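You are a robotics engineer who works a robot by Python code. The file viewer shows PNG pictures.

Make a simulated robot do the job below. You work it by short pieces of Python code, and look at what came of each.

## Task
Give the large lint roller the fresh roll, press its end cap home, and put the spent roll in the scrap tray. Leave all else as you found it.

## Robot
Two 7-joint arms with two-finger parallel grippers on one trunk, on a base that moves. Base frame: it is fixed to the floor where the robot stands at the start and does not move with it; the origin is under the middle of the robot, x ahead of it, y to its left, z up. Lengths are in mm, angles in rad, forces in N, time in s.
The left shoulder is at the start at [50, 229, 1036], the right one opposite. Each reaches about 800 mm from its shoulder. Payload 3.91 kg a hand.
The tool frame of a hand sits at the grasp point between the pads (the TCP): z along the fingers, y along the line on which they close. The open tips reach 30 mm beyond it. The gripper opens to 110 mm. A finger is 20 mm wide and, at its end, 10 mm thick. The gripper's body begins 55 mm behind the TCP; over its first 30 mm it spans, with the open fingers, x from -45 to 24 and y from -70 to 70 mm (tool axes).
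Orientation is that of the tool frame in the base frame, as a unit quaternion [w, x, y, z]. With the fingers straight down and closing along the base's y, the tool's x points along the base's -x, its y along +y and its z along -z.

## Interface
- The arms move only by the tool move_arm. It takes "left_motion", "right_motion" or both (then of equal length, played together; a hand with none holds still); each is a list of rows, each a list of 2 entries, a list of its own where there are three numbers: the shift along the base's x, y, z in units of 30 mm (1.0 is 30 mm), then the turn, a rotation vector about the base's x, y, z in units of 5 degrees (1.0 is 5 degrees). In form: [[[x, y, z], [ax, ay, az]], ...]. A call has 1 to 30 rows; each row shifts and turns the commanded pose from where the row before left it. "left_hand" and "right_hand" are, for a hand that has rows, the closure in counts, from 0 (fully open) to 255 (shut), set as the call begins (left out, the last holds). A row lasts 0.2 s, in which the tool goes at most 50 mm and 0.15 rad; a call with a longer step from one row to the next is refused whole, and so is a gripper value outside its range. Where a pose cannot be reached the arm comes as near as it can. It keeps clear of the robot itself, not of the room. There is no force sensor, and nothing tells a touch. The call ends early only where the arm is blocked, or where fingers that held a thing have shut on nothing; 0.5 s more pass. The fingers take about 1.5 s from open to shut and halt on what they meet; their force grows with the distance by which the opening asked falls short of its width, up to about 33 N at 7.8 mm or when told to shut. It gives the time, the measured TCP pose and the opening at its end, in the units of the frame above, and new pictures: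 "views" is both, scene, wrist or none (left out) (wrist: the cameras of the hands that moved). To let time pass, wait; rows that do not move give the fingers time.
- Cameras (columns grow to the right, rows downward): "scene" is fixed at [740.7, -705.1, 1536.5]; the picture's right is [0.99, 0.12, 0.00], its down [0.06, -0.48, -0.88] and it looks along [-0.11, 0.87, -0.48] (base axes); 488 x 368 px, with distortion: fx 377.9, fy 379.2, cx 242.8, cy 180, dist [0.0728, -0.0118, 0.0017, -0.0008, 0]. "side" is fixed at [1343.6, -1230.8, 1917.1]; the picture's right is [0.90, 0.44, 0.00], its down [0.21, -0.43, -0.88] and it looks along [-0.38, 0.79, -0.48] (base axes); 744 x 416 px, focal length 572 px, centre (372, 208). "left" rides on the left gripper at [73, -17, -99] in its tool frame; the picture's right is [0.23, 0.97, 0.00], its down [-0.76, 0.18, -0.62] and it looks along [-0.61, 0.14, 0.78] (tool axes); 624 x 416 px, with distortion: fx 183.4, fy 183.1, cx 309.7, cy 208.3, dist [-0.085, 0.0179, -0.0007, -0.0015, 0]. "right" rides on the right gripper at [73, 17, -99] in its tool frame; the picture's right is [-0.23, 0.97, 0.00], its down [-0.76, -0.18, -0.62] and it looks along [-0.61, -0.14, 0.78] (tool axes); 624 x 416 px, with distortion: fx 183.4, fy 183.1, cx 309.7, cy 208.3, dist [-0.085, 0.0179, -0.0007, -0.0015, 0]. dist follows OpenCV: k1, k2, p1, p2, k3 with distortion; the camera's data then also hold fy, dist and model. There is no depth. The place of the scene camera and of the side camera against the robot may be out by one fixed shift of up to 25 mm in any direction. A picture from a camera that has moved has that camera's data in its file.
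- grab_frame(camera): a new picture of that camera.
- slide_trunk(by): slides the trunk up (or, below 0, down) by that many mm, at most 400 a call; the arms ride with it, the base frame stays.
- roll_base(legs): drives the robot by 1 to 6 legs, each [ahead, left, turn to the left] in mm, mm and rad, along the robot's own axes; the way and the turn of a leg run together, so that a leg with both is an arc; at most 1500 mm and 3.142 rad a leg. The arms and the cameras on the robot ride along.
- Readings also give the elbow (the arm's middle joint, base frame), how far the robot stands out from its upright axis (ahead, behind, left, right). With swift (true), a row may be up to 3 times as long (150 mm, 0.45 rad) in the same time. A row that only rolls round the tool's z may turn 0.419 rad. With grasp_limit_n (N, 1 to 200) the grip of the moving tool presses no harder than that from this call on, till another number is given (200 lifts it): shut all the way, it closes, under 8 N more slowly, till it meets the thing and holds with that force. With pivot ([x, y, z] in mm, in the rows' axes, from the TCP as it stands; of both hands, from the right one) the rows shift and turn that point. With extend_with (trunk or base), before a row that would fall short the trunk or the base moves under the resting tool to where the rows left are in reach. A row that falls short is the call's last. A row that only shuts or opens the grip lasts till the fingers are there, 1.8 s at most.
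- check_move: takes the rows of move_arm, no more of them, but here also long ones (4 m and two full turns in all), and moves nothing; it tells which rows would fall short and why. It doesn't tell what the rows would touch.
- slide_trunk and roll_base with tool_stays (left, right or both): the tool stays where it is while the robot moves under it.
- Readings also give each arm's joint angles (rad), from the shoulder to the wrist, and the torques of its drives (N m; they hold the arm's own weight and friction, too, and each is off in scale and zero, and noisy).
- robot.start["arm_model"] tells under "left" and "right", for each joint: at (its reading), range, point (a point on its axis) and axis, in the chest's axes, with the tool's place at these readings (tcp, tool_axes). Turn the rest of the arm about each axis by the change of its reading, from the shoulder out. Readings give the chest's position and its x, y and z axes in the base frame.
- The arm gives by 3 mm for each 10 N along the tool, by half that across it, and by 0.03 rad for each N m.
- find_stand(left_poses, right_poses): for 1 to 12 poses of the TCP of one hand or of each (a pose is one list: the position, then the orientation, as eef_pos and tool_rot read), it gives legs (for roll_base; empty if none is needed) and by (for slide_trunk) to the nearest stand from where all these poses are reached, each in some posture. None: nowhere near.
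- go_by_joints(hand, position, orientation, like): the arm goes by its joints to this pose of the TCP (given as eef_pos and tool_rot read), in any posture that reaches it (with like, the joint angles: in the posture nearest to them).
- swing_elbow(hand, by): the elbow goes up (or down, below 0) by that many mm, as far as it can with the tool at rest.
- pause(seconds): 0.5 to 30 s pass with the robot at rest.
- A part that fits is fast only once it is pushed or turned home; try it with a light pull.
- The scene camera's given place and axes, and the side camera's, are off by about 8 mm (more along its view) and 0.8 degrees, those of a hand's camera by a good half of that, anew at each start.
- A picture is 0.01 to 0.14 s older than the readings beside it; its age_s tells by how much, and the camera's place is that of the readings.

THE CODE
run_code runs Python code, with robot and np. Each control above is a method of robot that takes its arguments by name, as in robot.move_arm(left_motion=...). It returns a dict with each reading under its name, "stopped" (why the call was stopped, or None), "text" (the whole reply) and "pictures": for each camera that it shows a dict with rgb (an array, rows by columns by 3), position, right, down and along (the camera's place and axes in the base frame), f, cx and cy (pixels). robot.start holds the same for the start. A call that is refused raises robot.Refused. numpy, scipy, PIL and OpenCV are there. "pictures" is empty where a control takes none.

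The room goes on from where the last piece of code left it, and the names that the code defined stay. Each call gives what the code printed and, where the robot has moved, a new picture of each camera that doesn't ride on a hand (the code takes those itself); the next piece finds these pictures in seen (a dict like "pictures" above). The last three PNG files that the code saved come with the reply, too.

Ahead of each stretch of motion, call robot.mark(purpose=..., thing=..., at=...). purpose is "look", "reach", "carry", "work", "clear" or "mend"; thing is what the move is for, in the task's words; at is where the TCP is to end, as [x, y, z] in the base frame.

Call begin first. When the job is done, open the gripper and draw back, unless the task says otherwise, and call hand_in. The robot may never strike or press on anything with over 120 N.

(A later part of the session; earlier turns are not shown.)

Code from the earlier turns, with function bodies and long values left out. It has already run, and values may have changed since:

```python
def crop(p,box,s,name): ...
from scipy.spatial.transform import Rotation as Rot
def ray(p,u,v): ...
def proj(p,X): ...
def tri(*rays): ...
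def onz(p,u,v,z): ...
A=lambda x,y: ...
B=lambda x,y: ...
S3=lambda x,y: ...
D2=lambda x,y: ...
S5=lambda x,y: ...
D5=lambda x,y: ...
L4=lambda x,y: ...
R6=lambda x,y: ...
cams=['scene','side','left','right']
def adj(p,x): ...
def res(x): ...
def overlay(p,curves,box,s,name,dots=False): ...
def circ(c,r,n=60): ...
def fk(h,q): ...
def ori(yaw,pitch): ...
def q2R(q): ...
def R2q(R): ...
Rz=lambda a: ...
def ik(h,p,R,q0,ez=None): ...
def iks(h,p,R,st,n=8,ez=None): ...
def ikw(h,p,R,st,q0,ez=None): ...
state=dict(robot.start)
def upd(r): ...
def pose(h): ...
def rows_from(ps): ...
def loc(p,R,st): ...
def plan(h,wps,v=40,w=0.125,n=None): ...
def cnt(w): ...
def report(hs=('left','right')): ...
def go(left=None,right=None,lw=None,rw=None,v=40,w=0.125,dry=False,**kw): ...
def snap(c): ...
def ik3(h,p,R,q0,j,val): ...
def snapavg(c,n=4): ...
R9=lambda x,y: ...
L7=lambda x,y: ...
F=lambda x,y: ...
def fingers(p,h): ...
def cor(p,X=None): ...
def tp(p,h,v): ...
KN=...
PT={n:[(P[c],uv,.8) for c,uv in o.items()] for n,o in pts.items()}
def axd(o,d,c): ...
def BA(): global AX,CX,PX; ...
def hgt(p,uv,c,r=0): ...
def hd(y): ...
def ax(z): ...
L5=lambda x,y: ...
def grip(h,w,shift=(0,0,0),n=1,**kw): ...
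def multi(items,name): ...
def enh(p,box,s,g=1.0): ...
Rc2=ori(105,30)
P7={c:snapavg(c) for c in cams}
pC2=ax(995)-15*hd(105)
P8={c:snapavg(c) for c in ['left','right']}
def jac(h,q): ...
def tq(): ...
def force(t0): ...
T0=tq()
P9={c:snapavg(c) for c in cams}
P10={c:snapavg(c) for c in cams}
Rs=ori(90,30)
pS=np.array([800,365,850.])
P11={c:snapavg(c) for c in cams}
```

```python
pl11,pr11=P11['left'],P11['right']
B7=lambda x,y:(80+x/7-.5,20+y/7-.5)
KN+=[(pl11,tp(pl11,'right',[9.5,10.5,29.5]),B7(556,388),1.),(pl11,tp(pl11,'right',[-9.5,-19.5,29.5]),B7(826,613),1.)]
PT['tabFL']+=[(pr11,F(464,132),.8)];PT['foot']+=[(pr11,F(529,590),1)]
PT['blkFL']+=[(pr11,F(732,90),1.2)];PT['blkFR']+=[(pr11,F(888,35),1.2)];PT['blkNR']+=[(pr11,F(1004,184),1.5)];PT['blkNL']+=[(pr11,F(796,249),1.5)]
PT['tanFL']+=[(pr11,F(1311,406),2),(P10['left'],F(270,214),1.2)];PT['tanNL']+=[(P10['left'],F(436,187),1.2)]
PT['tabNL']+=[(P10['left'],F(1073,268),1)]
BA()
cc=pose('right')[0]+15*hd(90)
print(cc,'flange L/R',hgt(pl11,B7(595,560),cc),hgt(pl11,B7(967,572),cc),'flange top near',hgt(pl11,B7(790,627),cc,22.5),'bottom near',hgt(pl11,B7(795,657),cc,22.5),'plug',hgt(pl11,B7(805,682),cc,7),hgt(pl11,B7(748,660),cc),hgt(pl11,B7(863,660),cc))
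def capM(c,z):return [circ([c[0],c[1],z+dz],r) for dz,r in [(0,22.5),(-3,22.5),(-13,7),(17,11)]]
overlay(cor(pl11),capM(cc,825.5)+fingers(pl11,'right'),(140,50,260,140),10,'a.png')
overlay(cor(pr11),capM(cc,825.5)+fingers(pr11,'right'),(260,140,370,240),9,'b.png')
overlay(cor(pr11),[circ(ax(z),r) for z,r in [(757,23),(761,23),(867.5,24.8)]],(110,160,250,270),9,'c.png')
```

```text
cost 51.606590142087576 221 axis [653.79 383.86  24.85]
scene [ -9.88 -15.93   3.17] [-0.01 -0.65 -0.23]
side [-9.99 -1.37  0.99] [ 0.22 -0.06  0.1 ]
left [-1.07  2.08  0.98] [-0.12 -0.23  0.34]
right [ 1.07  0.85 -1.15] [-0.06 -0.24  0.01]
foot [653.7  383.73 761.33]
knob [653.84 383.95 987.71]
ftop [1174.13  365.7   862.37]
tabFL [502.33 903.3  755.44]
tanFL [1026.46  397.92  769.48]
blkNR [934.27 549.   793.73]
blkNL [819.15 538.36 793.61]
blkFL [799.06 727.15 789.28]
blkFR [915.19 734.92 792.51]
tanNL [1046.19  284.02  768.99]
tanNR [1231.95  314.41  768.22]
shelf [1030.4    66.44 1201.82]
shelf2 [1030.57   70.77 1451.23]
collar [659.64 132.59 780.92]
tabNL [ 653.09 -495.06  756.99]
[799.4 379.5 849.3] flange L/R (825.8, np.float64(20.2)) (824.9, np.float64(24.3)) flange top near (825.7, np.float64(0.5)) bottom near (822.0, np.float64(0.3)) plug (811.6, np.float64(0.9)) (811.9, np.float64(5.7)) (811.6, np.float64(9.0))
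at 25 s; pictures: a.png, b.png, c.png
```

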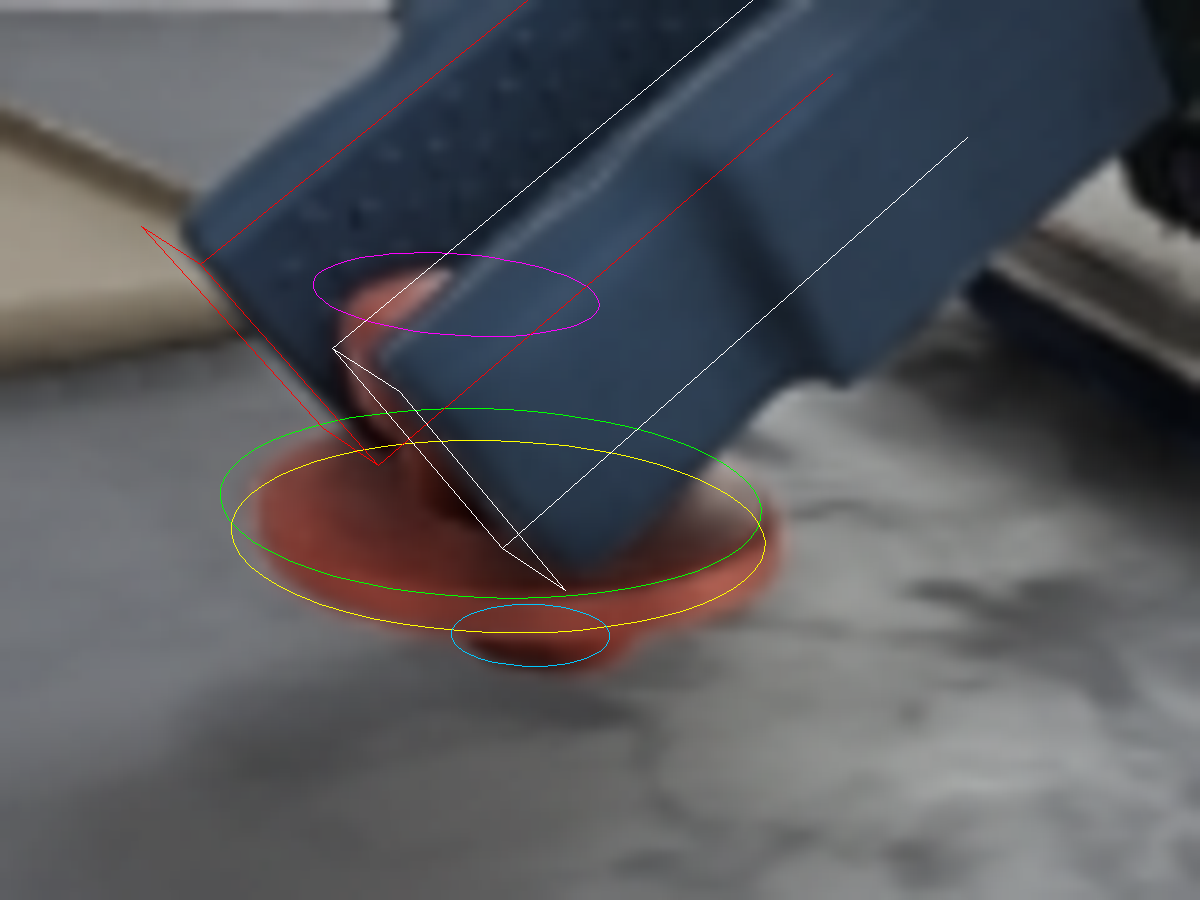

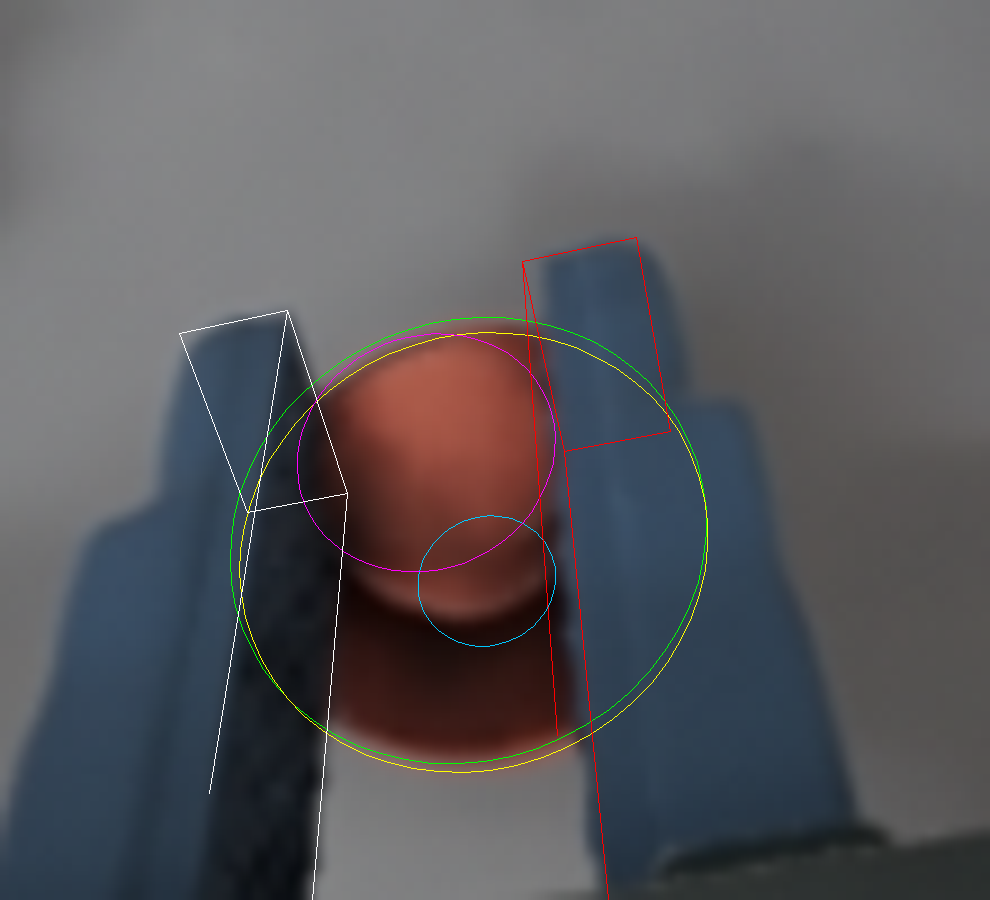

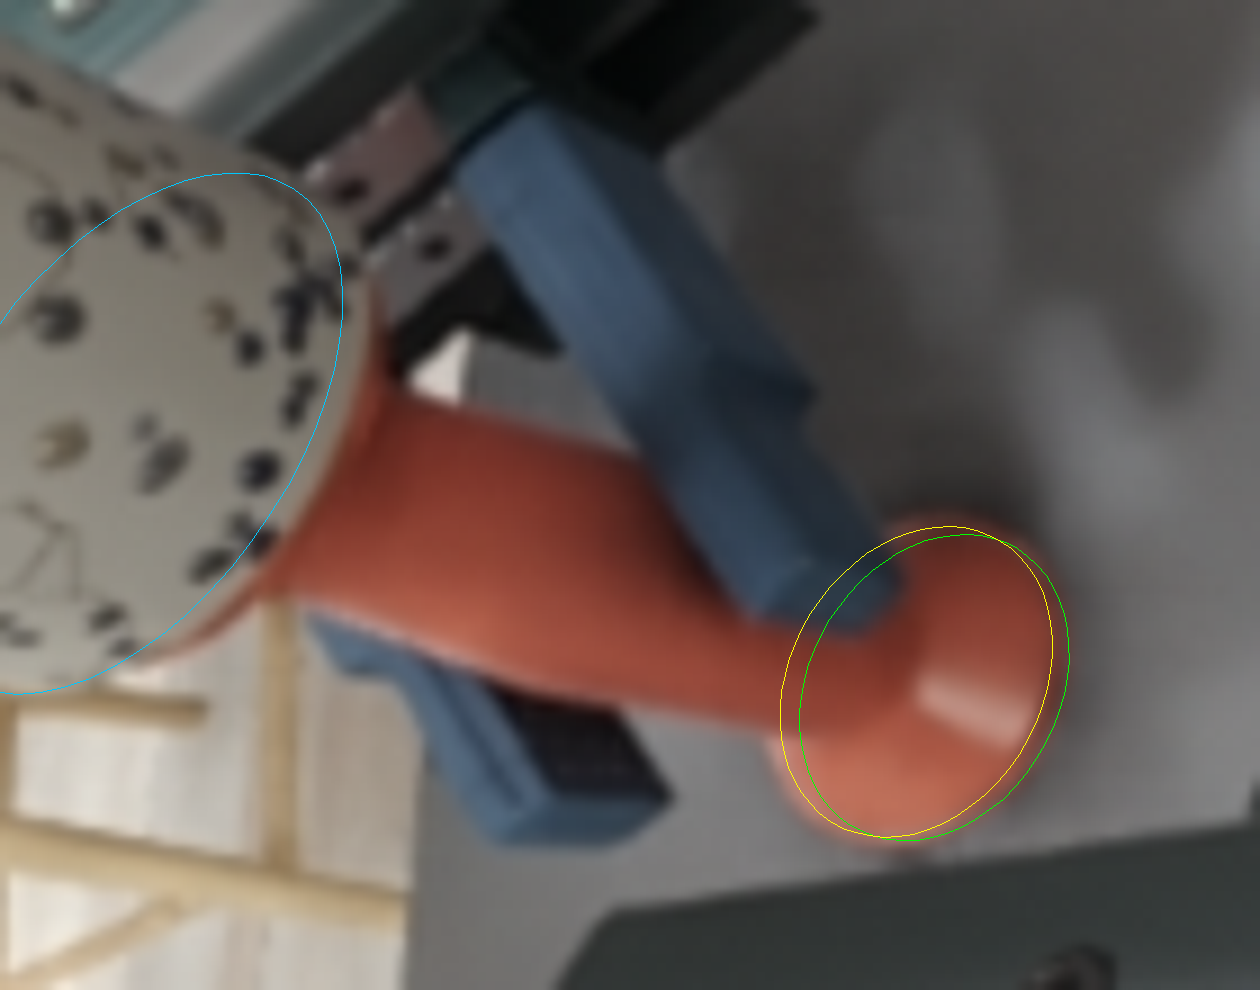

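```python
T0=tq()
r=go(right=[((800,365,796.5),Rs)],v=14);force(T0)
P12={c:snapavg(c) for c in ['left','right']}
crop(P12['left'],(160,100,260,180),11,'a.png')
```

```text
right [799.2 364.7 797.6] err [-0.8 -0.3  1.1] rot err deg [-0.02 -0.27  0.31] w 21.0 
   q [1.307, 0.953, -1.763, 2.063, -2.534, 0.312, 0.702] elbow [842.8, -85.1, 980.6] 
   tq [9.53, 0.75, 4.75, 2.71, -0.06, -0.61, 0.16]
t 26.6 chest [378.0, 165.7, 1036.2] stopped None
left force exerted [-0.24 -0.13 -0.04]
right force exerted [-0.96  0.16 -2.57]
at 27 s; pictures: scene, side, a.png
```

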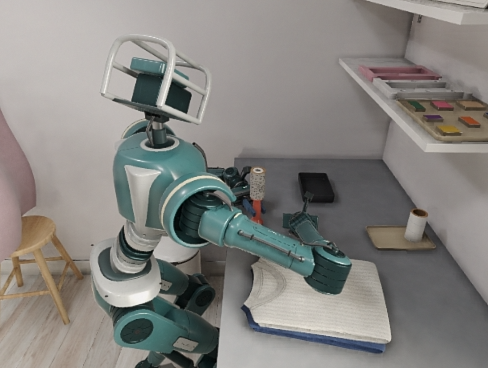

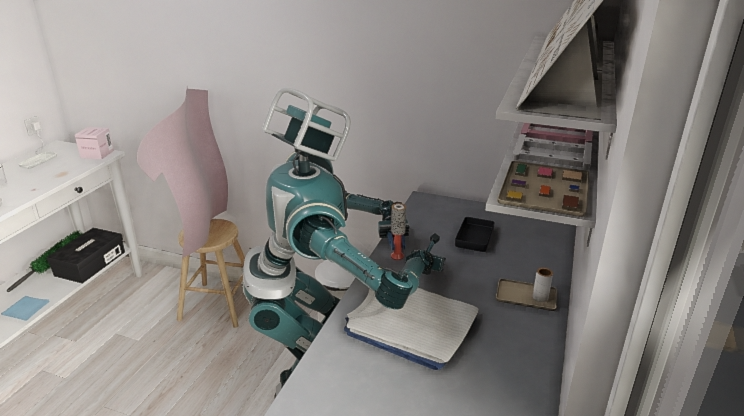

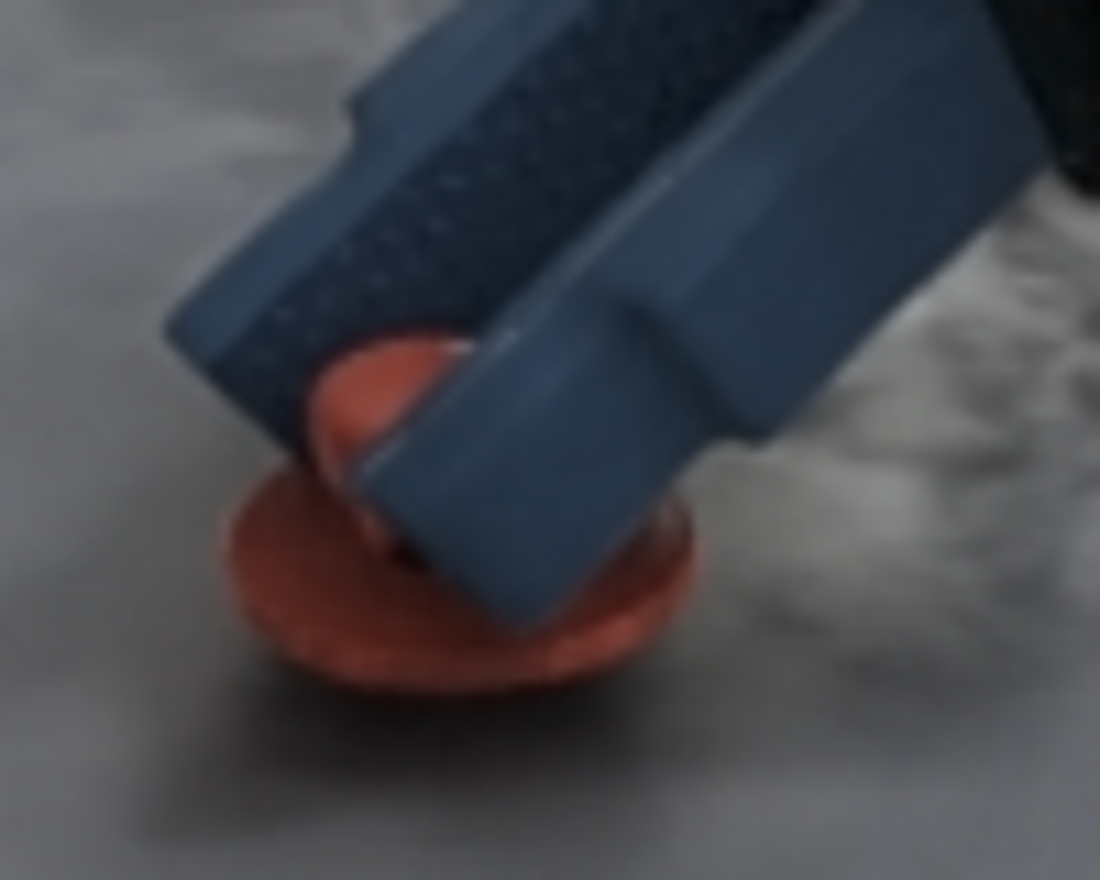

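```python
pCapTab=pose('right')
robot.mark(purpose='clear',thing='end cap',at=[800,365,860])
grip('right',34,shift=(0,0,2.0),n=1)
robot.mark(purpose='reach',thing='spent roll',at=(ax(942)-8*hd(105)).tolist())
r=go(right=[((798,362,850),Rs),((775,358,960),ori(95,30)),((725,356,1012),ori(100,30)),(ax(1010)-25*hd(105),Rc2)],v=35,rw=72);report(['left'])
P13={c:snapavg(c) for c in cams}
M=[circ(ax(z),r) for z,r in [(968,24.8),(968,18),(968,8)]]
overlay(cor(P13['right']),M+fingers(P13['right'],'right'),(240,130,390,250),9,'a.png')
crop(P13['left'],(160,100,260,180),8,'b.png')
```

```text
right [799.8 365.1 799. ] err [-0.2  0.1  0.5] rot err deg [-0.09 -0.26  0.13] w 34.3 
   q [1.311, 0.953, -1.763, 2.065, -2.529, 0.314, 0.702] elbow [841.9, -84.4, 982.8] 
   tq [11.17, 1.78, 5.08, 3.69, -0.01, -0.75, 0.11]
t 27.2 chest [378.0, 165.8, 1036.1] stopped None
right [ 659.3  360.4 1009.6] err [-0.96  0.68 -0.4 ] rot err deg [-0.25 -0.07 -0.48] w 72.2 
   q [2.063, 0.866, -1.787, 2.407, -1.752, 0.48, 0.604] elbow [832.5, -67.0, 1134.2] 
   tq [8.73, -1.36, 4.82, -0.15, -0.12, -0.85, 0.15]
t 29.8 chest [378.0, 165.8, 1036.1] stopped None
left [646.5 389.7 815.8] err [-1.21 -0.77 -0.59] rot err deg [-0.31 -0.04 -0.26] w 27.6 
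   q [0.339, 0.754, -0.731, 2.037, 1.962, -0.787, 1.962] elbow [246.1, 600.3, 816.8] 
   tq [6.33, 2.54, 4.12, 3.76, 0.61, 0.38, 0.04]
t 29.8 chest [378.0, 165.8, 1036.1] stopped None
at 30 s; pictures: scene, side, a.png, b.png
```

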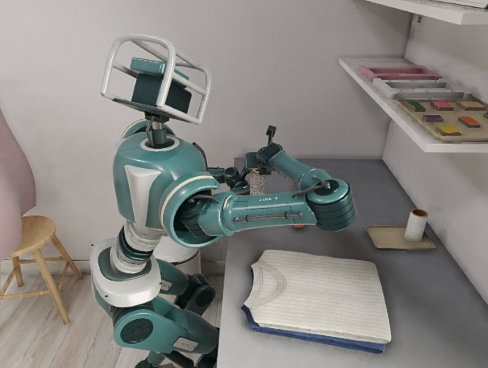

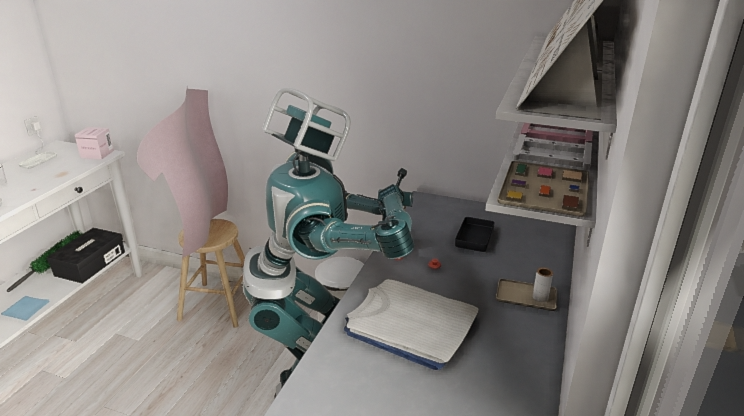

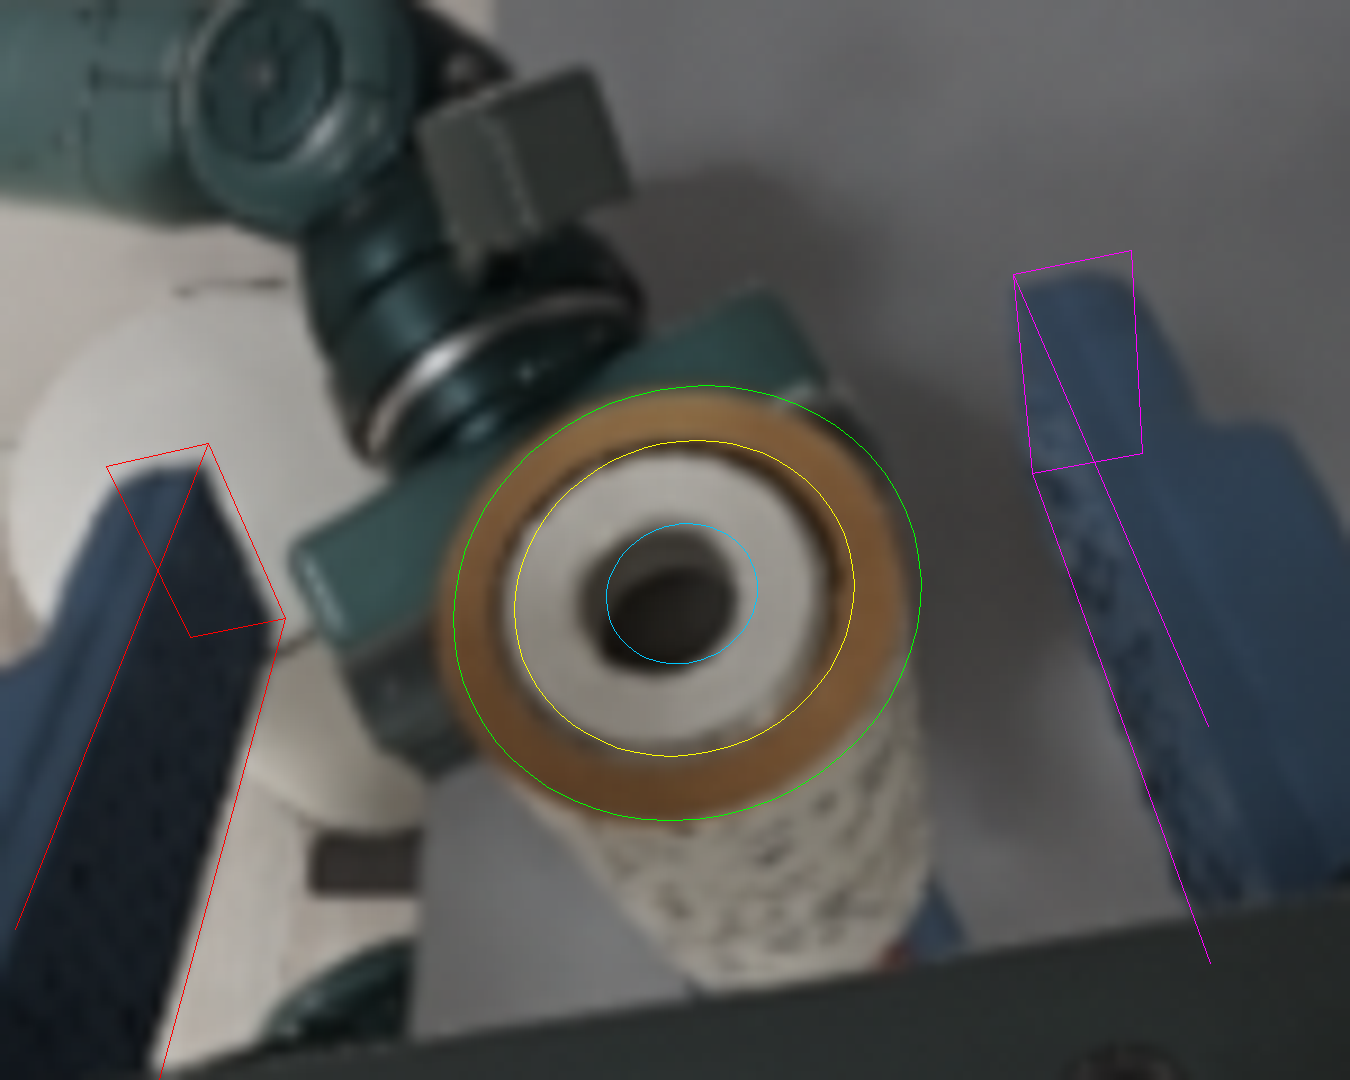

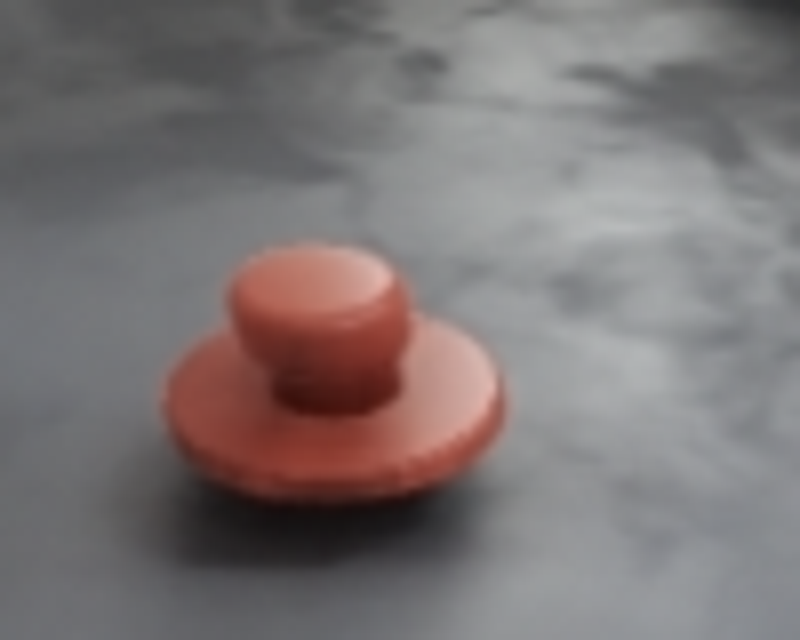

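```python
A9=lambda x,y:(240+x/9-.5,130+y/9-.5)
sp=onz(cor(P13['right']),*A9(660,600),968);ro=onz(cor(P13['right']),*A9(670,607),968);print(sp,ro)
pG=np.array([ro[0],ro[1],942])-8*hd(105)
r=go(right=[(pG+[0,0,35]-3*hd(105),Rc2),(pG,Rc2)],v=22)
P14={c:snapavg(c) for c in ['left','right']}
T0=tq()
grip('right',0,n=1,grasp_limit_n=20);force(T0)
P15={c:snapavg(c) for c in ['left','right']}
multi([(P14['right'],(230,100,390,250),5),(P15['right'],(230,100,390,250),5)],'a.png')
multi([(P14['left'],(200,0,470,250),3),(P15['left'],(200,0,470,250),3)],'b.png')
```

```text
[651.62 382.92 968.  ] [652.79 382.18 968.  ]
right [653.3 372.6 943.1] err [-1.56 -1.85  1.1 ] rot err deg [-0.14 -0.02 -0.37] w 72.2 
   q [1.81, 0.803, -1.803, 2.414, -2.206, 0.501, 0.829] elbow [852.7, -39.0, 1084.6] 
   tq [10.06, -0.6, 5.23, 1.11, -0.21, -0.67, 0.15]
t 31.4 chest [376.9, 166.3, 1036.1] stopped None
right [653.6 372.7 942.9] err [-1.26 -1.75  0.9 ] rot err deg [-0.21 -0.06  0.17] w 48.6 
   q [1.817, 0.803, -1.812, 2.409, -2.19, 0.487, 0.81] elbow [851.8, -38.9, 1085.4] 
   tq [10.21, -0.39, 4.71, 1.13, -0.15, -0.75, 0.12]
t 32.7 chest [376.9, 166.4, 1036.1] stopped None
left force exerted [-0.11  0.11 -0.31]
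right force exerted [-0.36  0.13 -0.56]
at 33 s; pictures: scene, side, a.png, b.png
```

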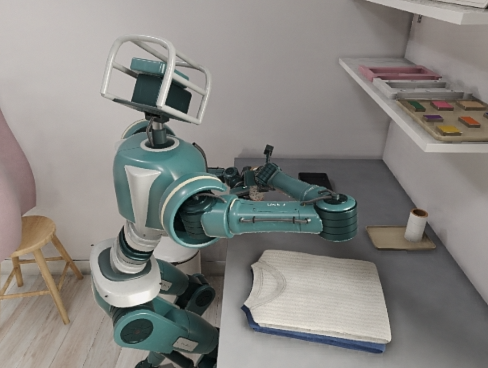

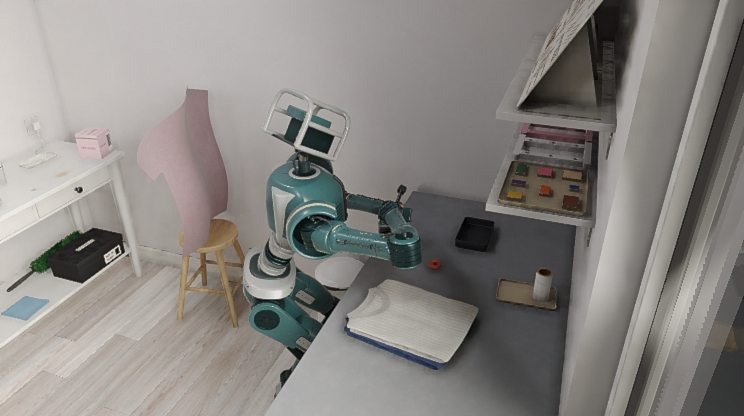

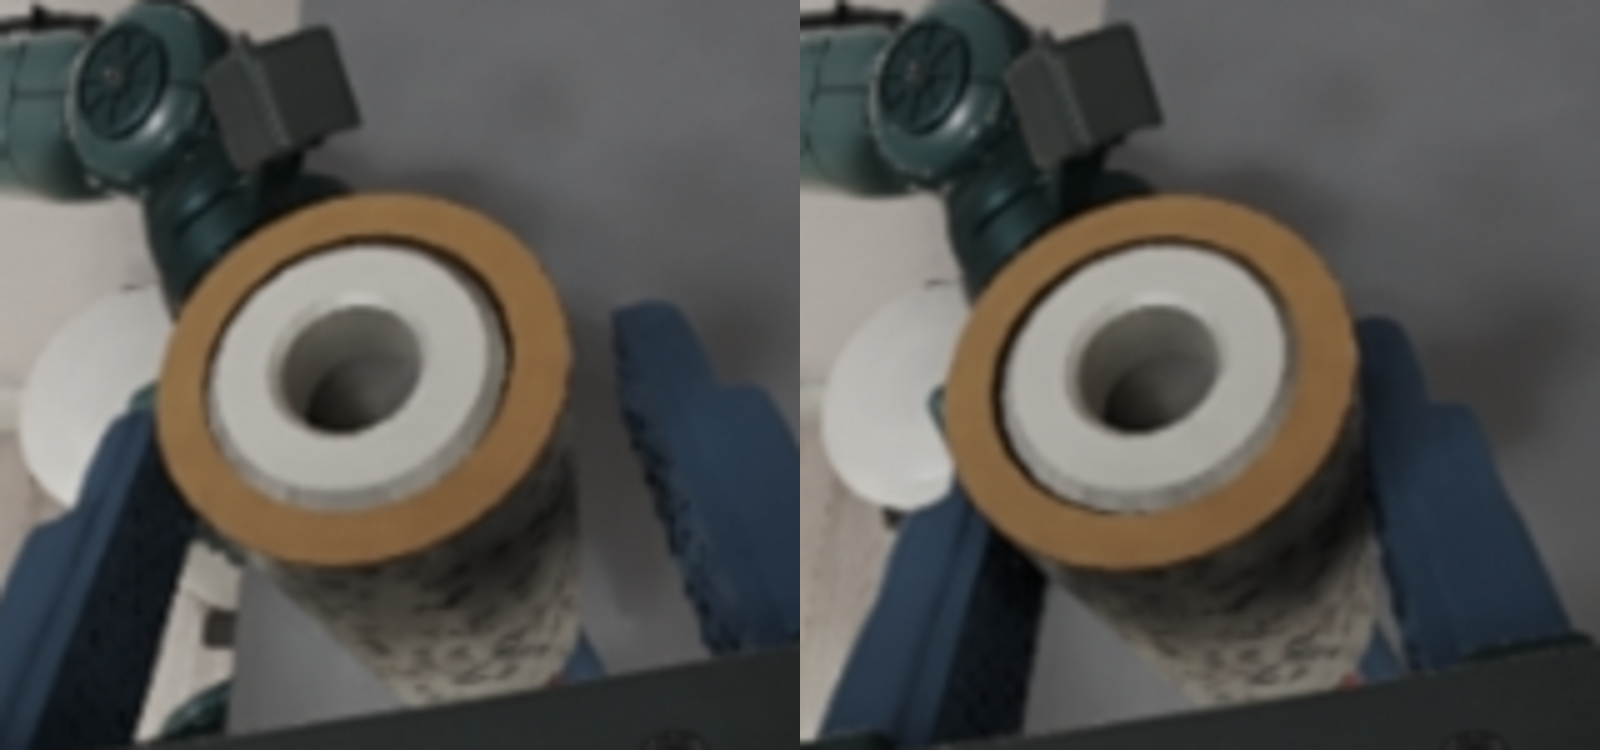

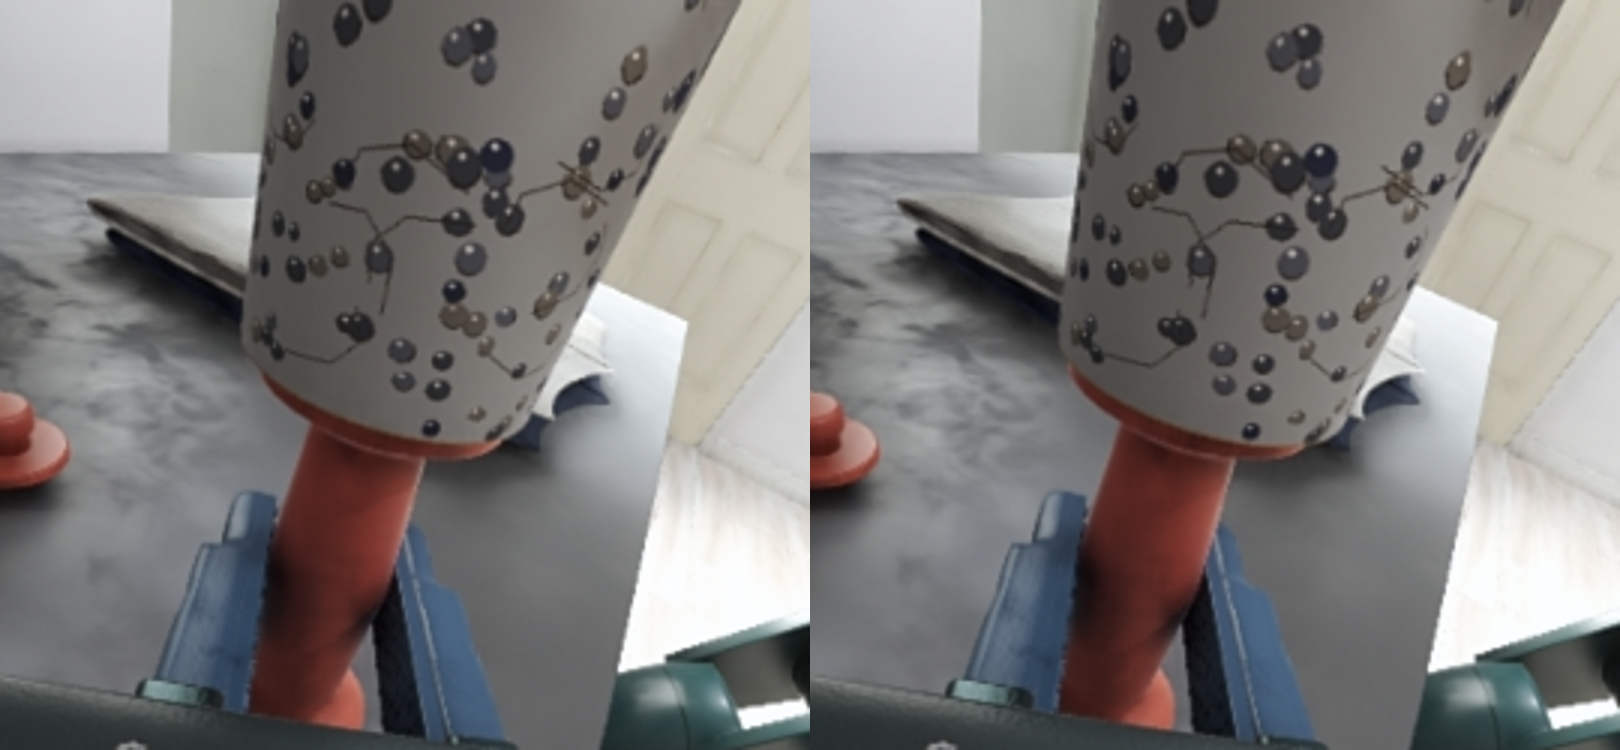

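```python
robot.mark(purpose='work',thing='spent roll',at=(pG+[0,0,120]).tolist())
r=go(right=[(pG+[-0.7,-0.7,120],Rc2)],v=15);report(['left'])
P16={c:snapavg(c) for c in cams}
multi([(P15['right'],(230,100,390,250),5),(P16['right'],(230,100,390,250),5)],'a.png')
multi([(P15['left'],(200,0,470,250),3),(P16['left'],(200,0,470,250),3)],'b.png')
multi([(P16['side'],(360,160,440,270),8),(P16['scene'],(220,125,300,235),8)],'c.png')
```

```text
right [ 654.   372.4 1061.2] err [-0.16 -1.35 -0.8 ] rot err deg [-0.24 -0.04  0.3 ] w 48.6 
   q [2.159, 0.806, -1.698, 2.311, -1.48, 0.536, 0.48] elbow [825.6, -57.2, 1161.3] 
   tq [9.44, -1.15, 4.79, -1.79, -0.17, -0.99, 0.16]
t 35.2 chest [377.0, 166.0, 1035.9] stopped None
left [646.5 389.7 815.8] err [-1.21 -0.77 -0.59] rot err deg [-0.31 -0.04 -0.26] w 27.6 
   q [0.339, 0.754, -0.731, 2.037, 1.962, -0.787, 1.962] elbow [248.6, 601.8, 818.5] 
   tq [6.66, 2.86, 4.02, 3.9, 0.58, 0.31, 0.05]
t 35.2 chest [377.0, 166.0, 1035.9] stopped None
at 35 s; pictures: scene, side, a.png, b.png, c.png
```

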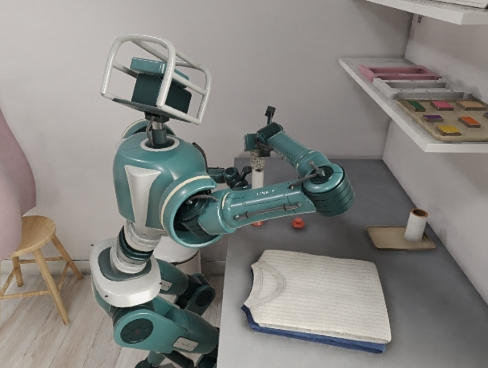

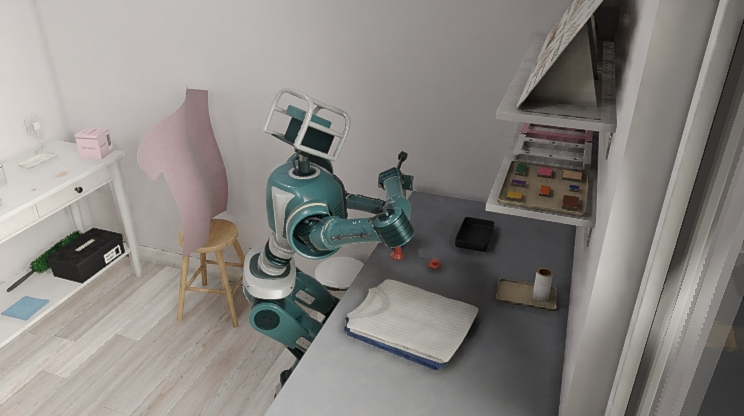

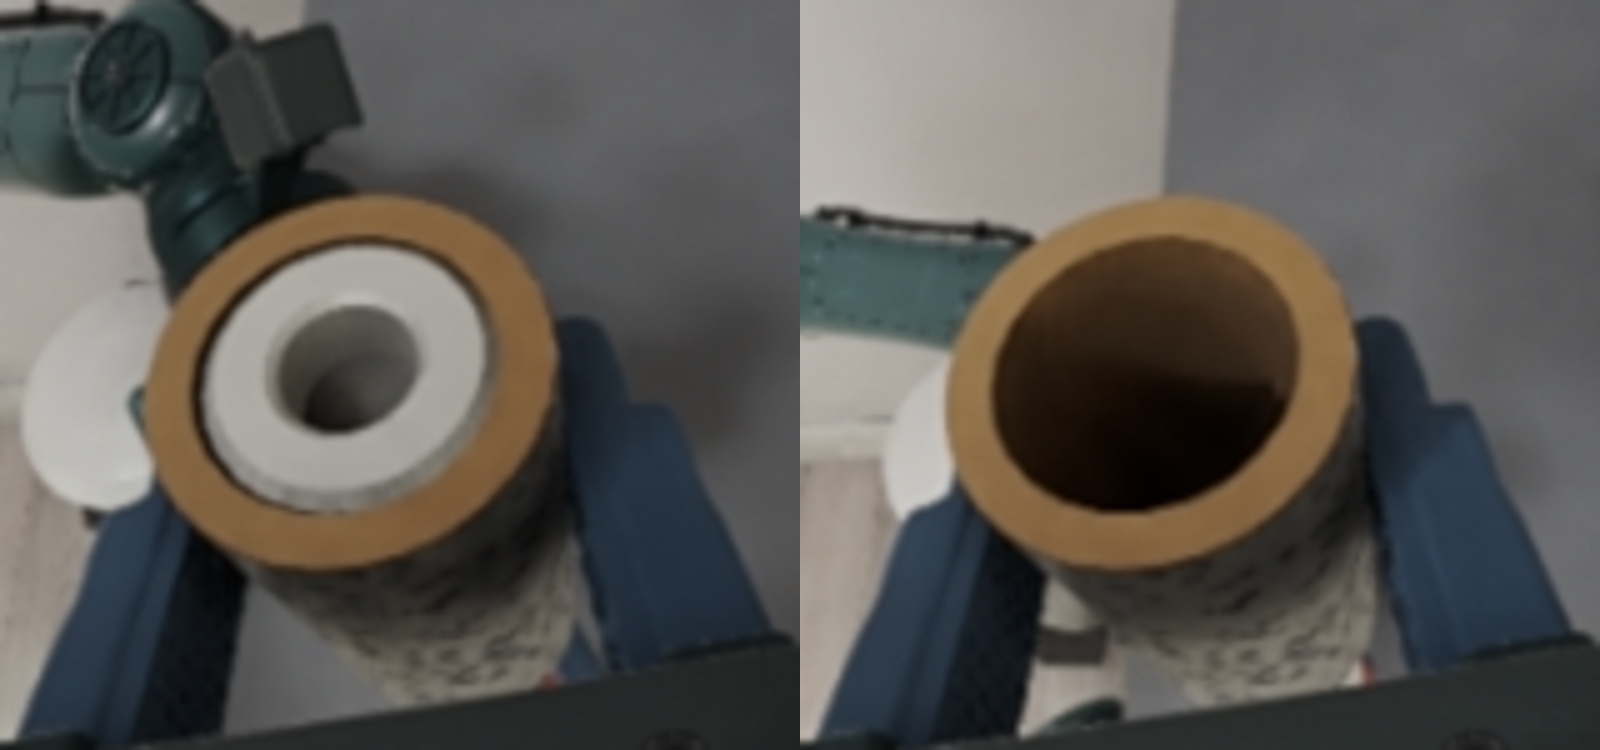

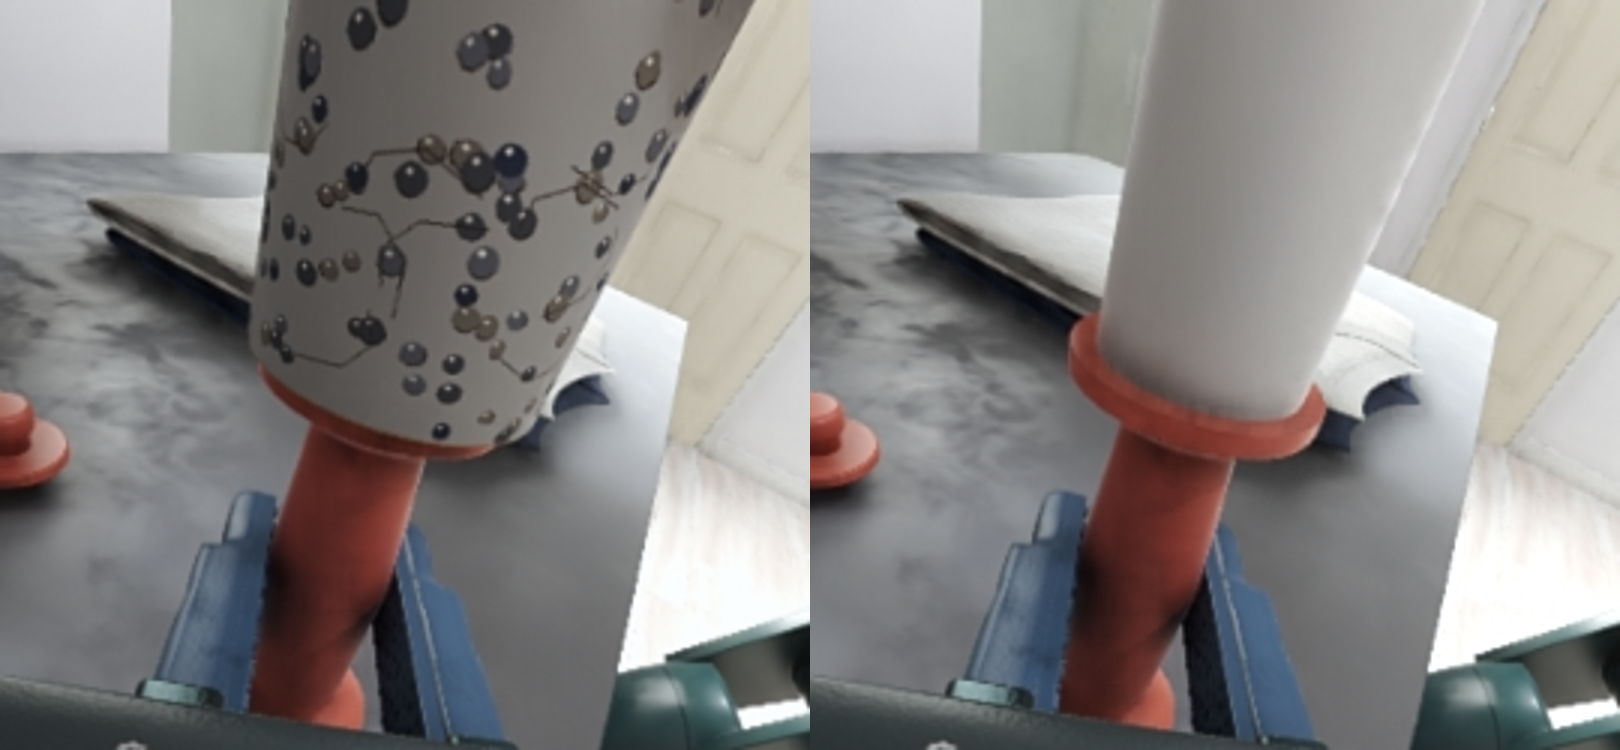

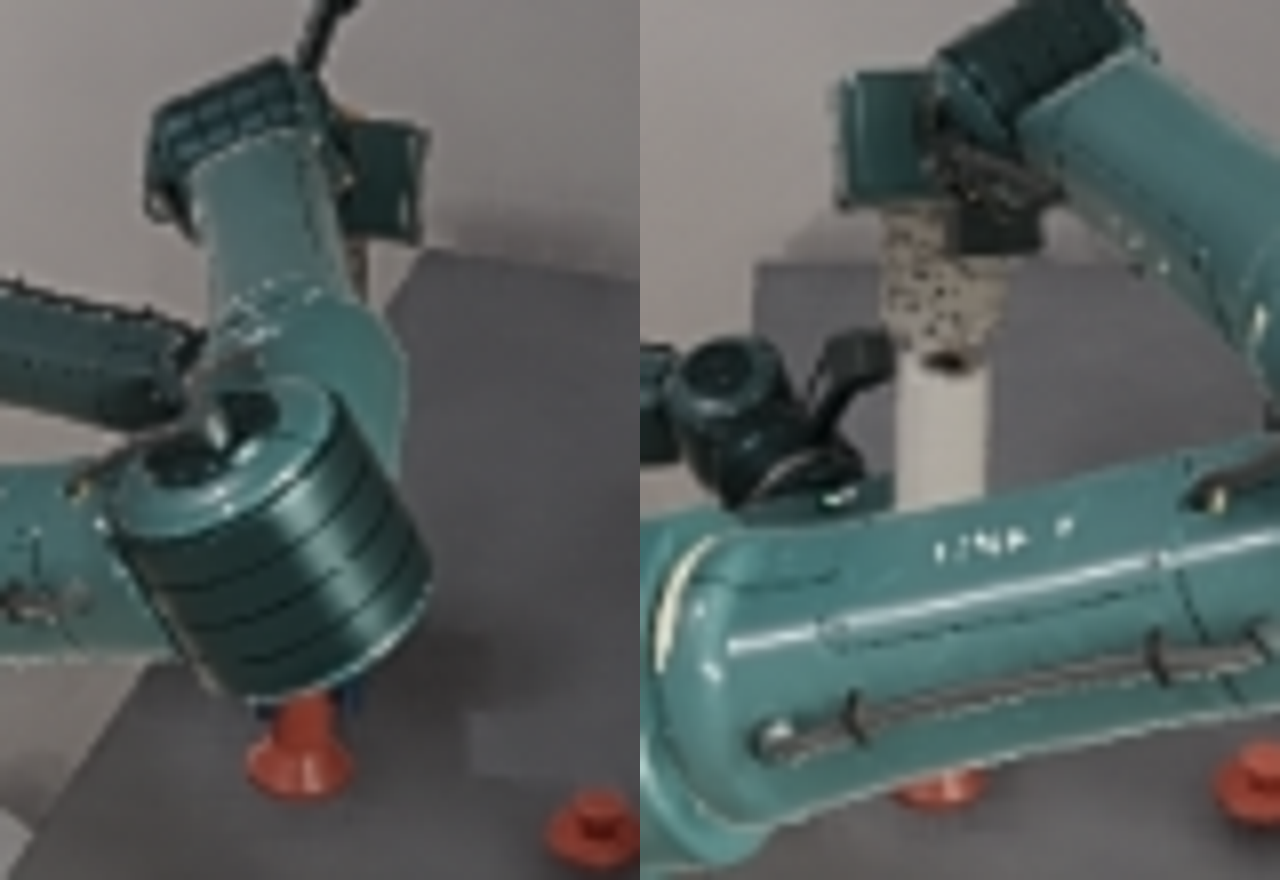

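```python
Rt=ori(75,30);pT=np.array([868,628,838.5])-8*hd(75)
robot.mark(purpose='carry',thing='spent roll',at=pT.tolist())
r=go(right=[((730,392,1058),ori(97,30)),((830,530,975),ori(82,30)),(pT+[0,-6,62],Rt),(pT+[0,0,12],Rt)],v=38)
T0=tq()
if not state['stopped'] and np.linalg.norm(pose('right')[0]-pT)<20:
    r=go(right=[(pT-[0,0,1],Rt)],v=7);force(T0)
P17={c:snapavg(c) for c in cams}
crop(P17['right'],(0,0,624,300),2.5,'a.png')
multi([(P17['side'],(420,170,520,280),8),(P17['scene'],(270,125,360,235),8)],'c.png')
```

```text
right [864.9 619.8 850.1] err [-1.03 -0.47 -0.4 ] rot err deg [-0.38  0.11  0.12] w 48.6 
   q [1.56, 0.108, -1.876, 1.117, -2.204, 0.365, 0.876] elbow [812.7, 173.2, 1028.3] 
   tq [17.52, 0.5, 5.75, 0.98, -0.18, -0.73, 0.15]
t 38.5 chest [377.6, 165.6, 1034.4] stopped None
right [865.9 620.2 838.2] err [-0.03 -0.07  0.7 ] rot err deg [-0.2   0.12  0.05] w 48.6 
   q [1.531, 0.106, -1.864, 1.103, -2.241, 0.358, 0.887] elbow [809.0, 170.5, 1015.1] 
   tq [16.44, -0.42, 4.85, 0.79, -0.02, -0.76, 0.11]
t 39.1 chest [377.7, 165.8, 1034.0] stopped None
left force exerted [-0.28  0.78  1.04]
right force exerted [ 0.91  4.77 -3.51]
at 39 s; pictures: scene, side, a.png, c.png
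```

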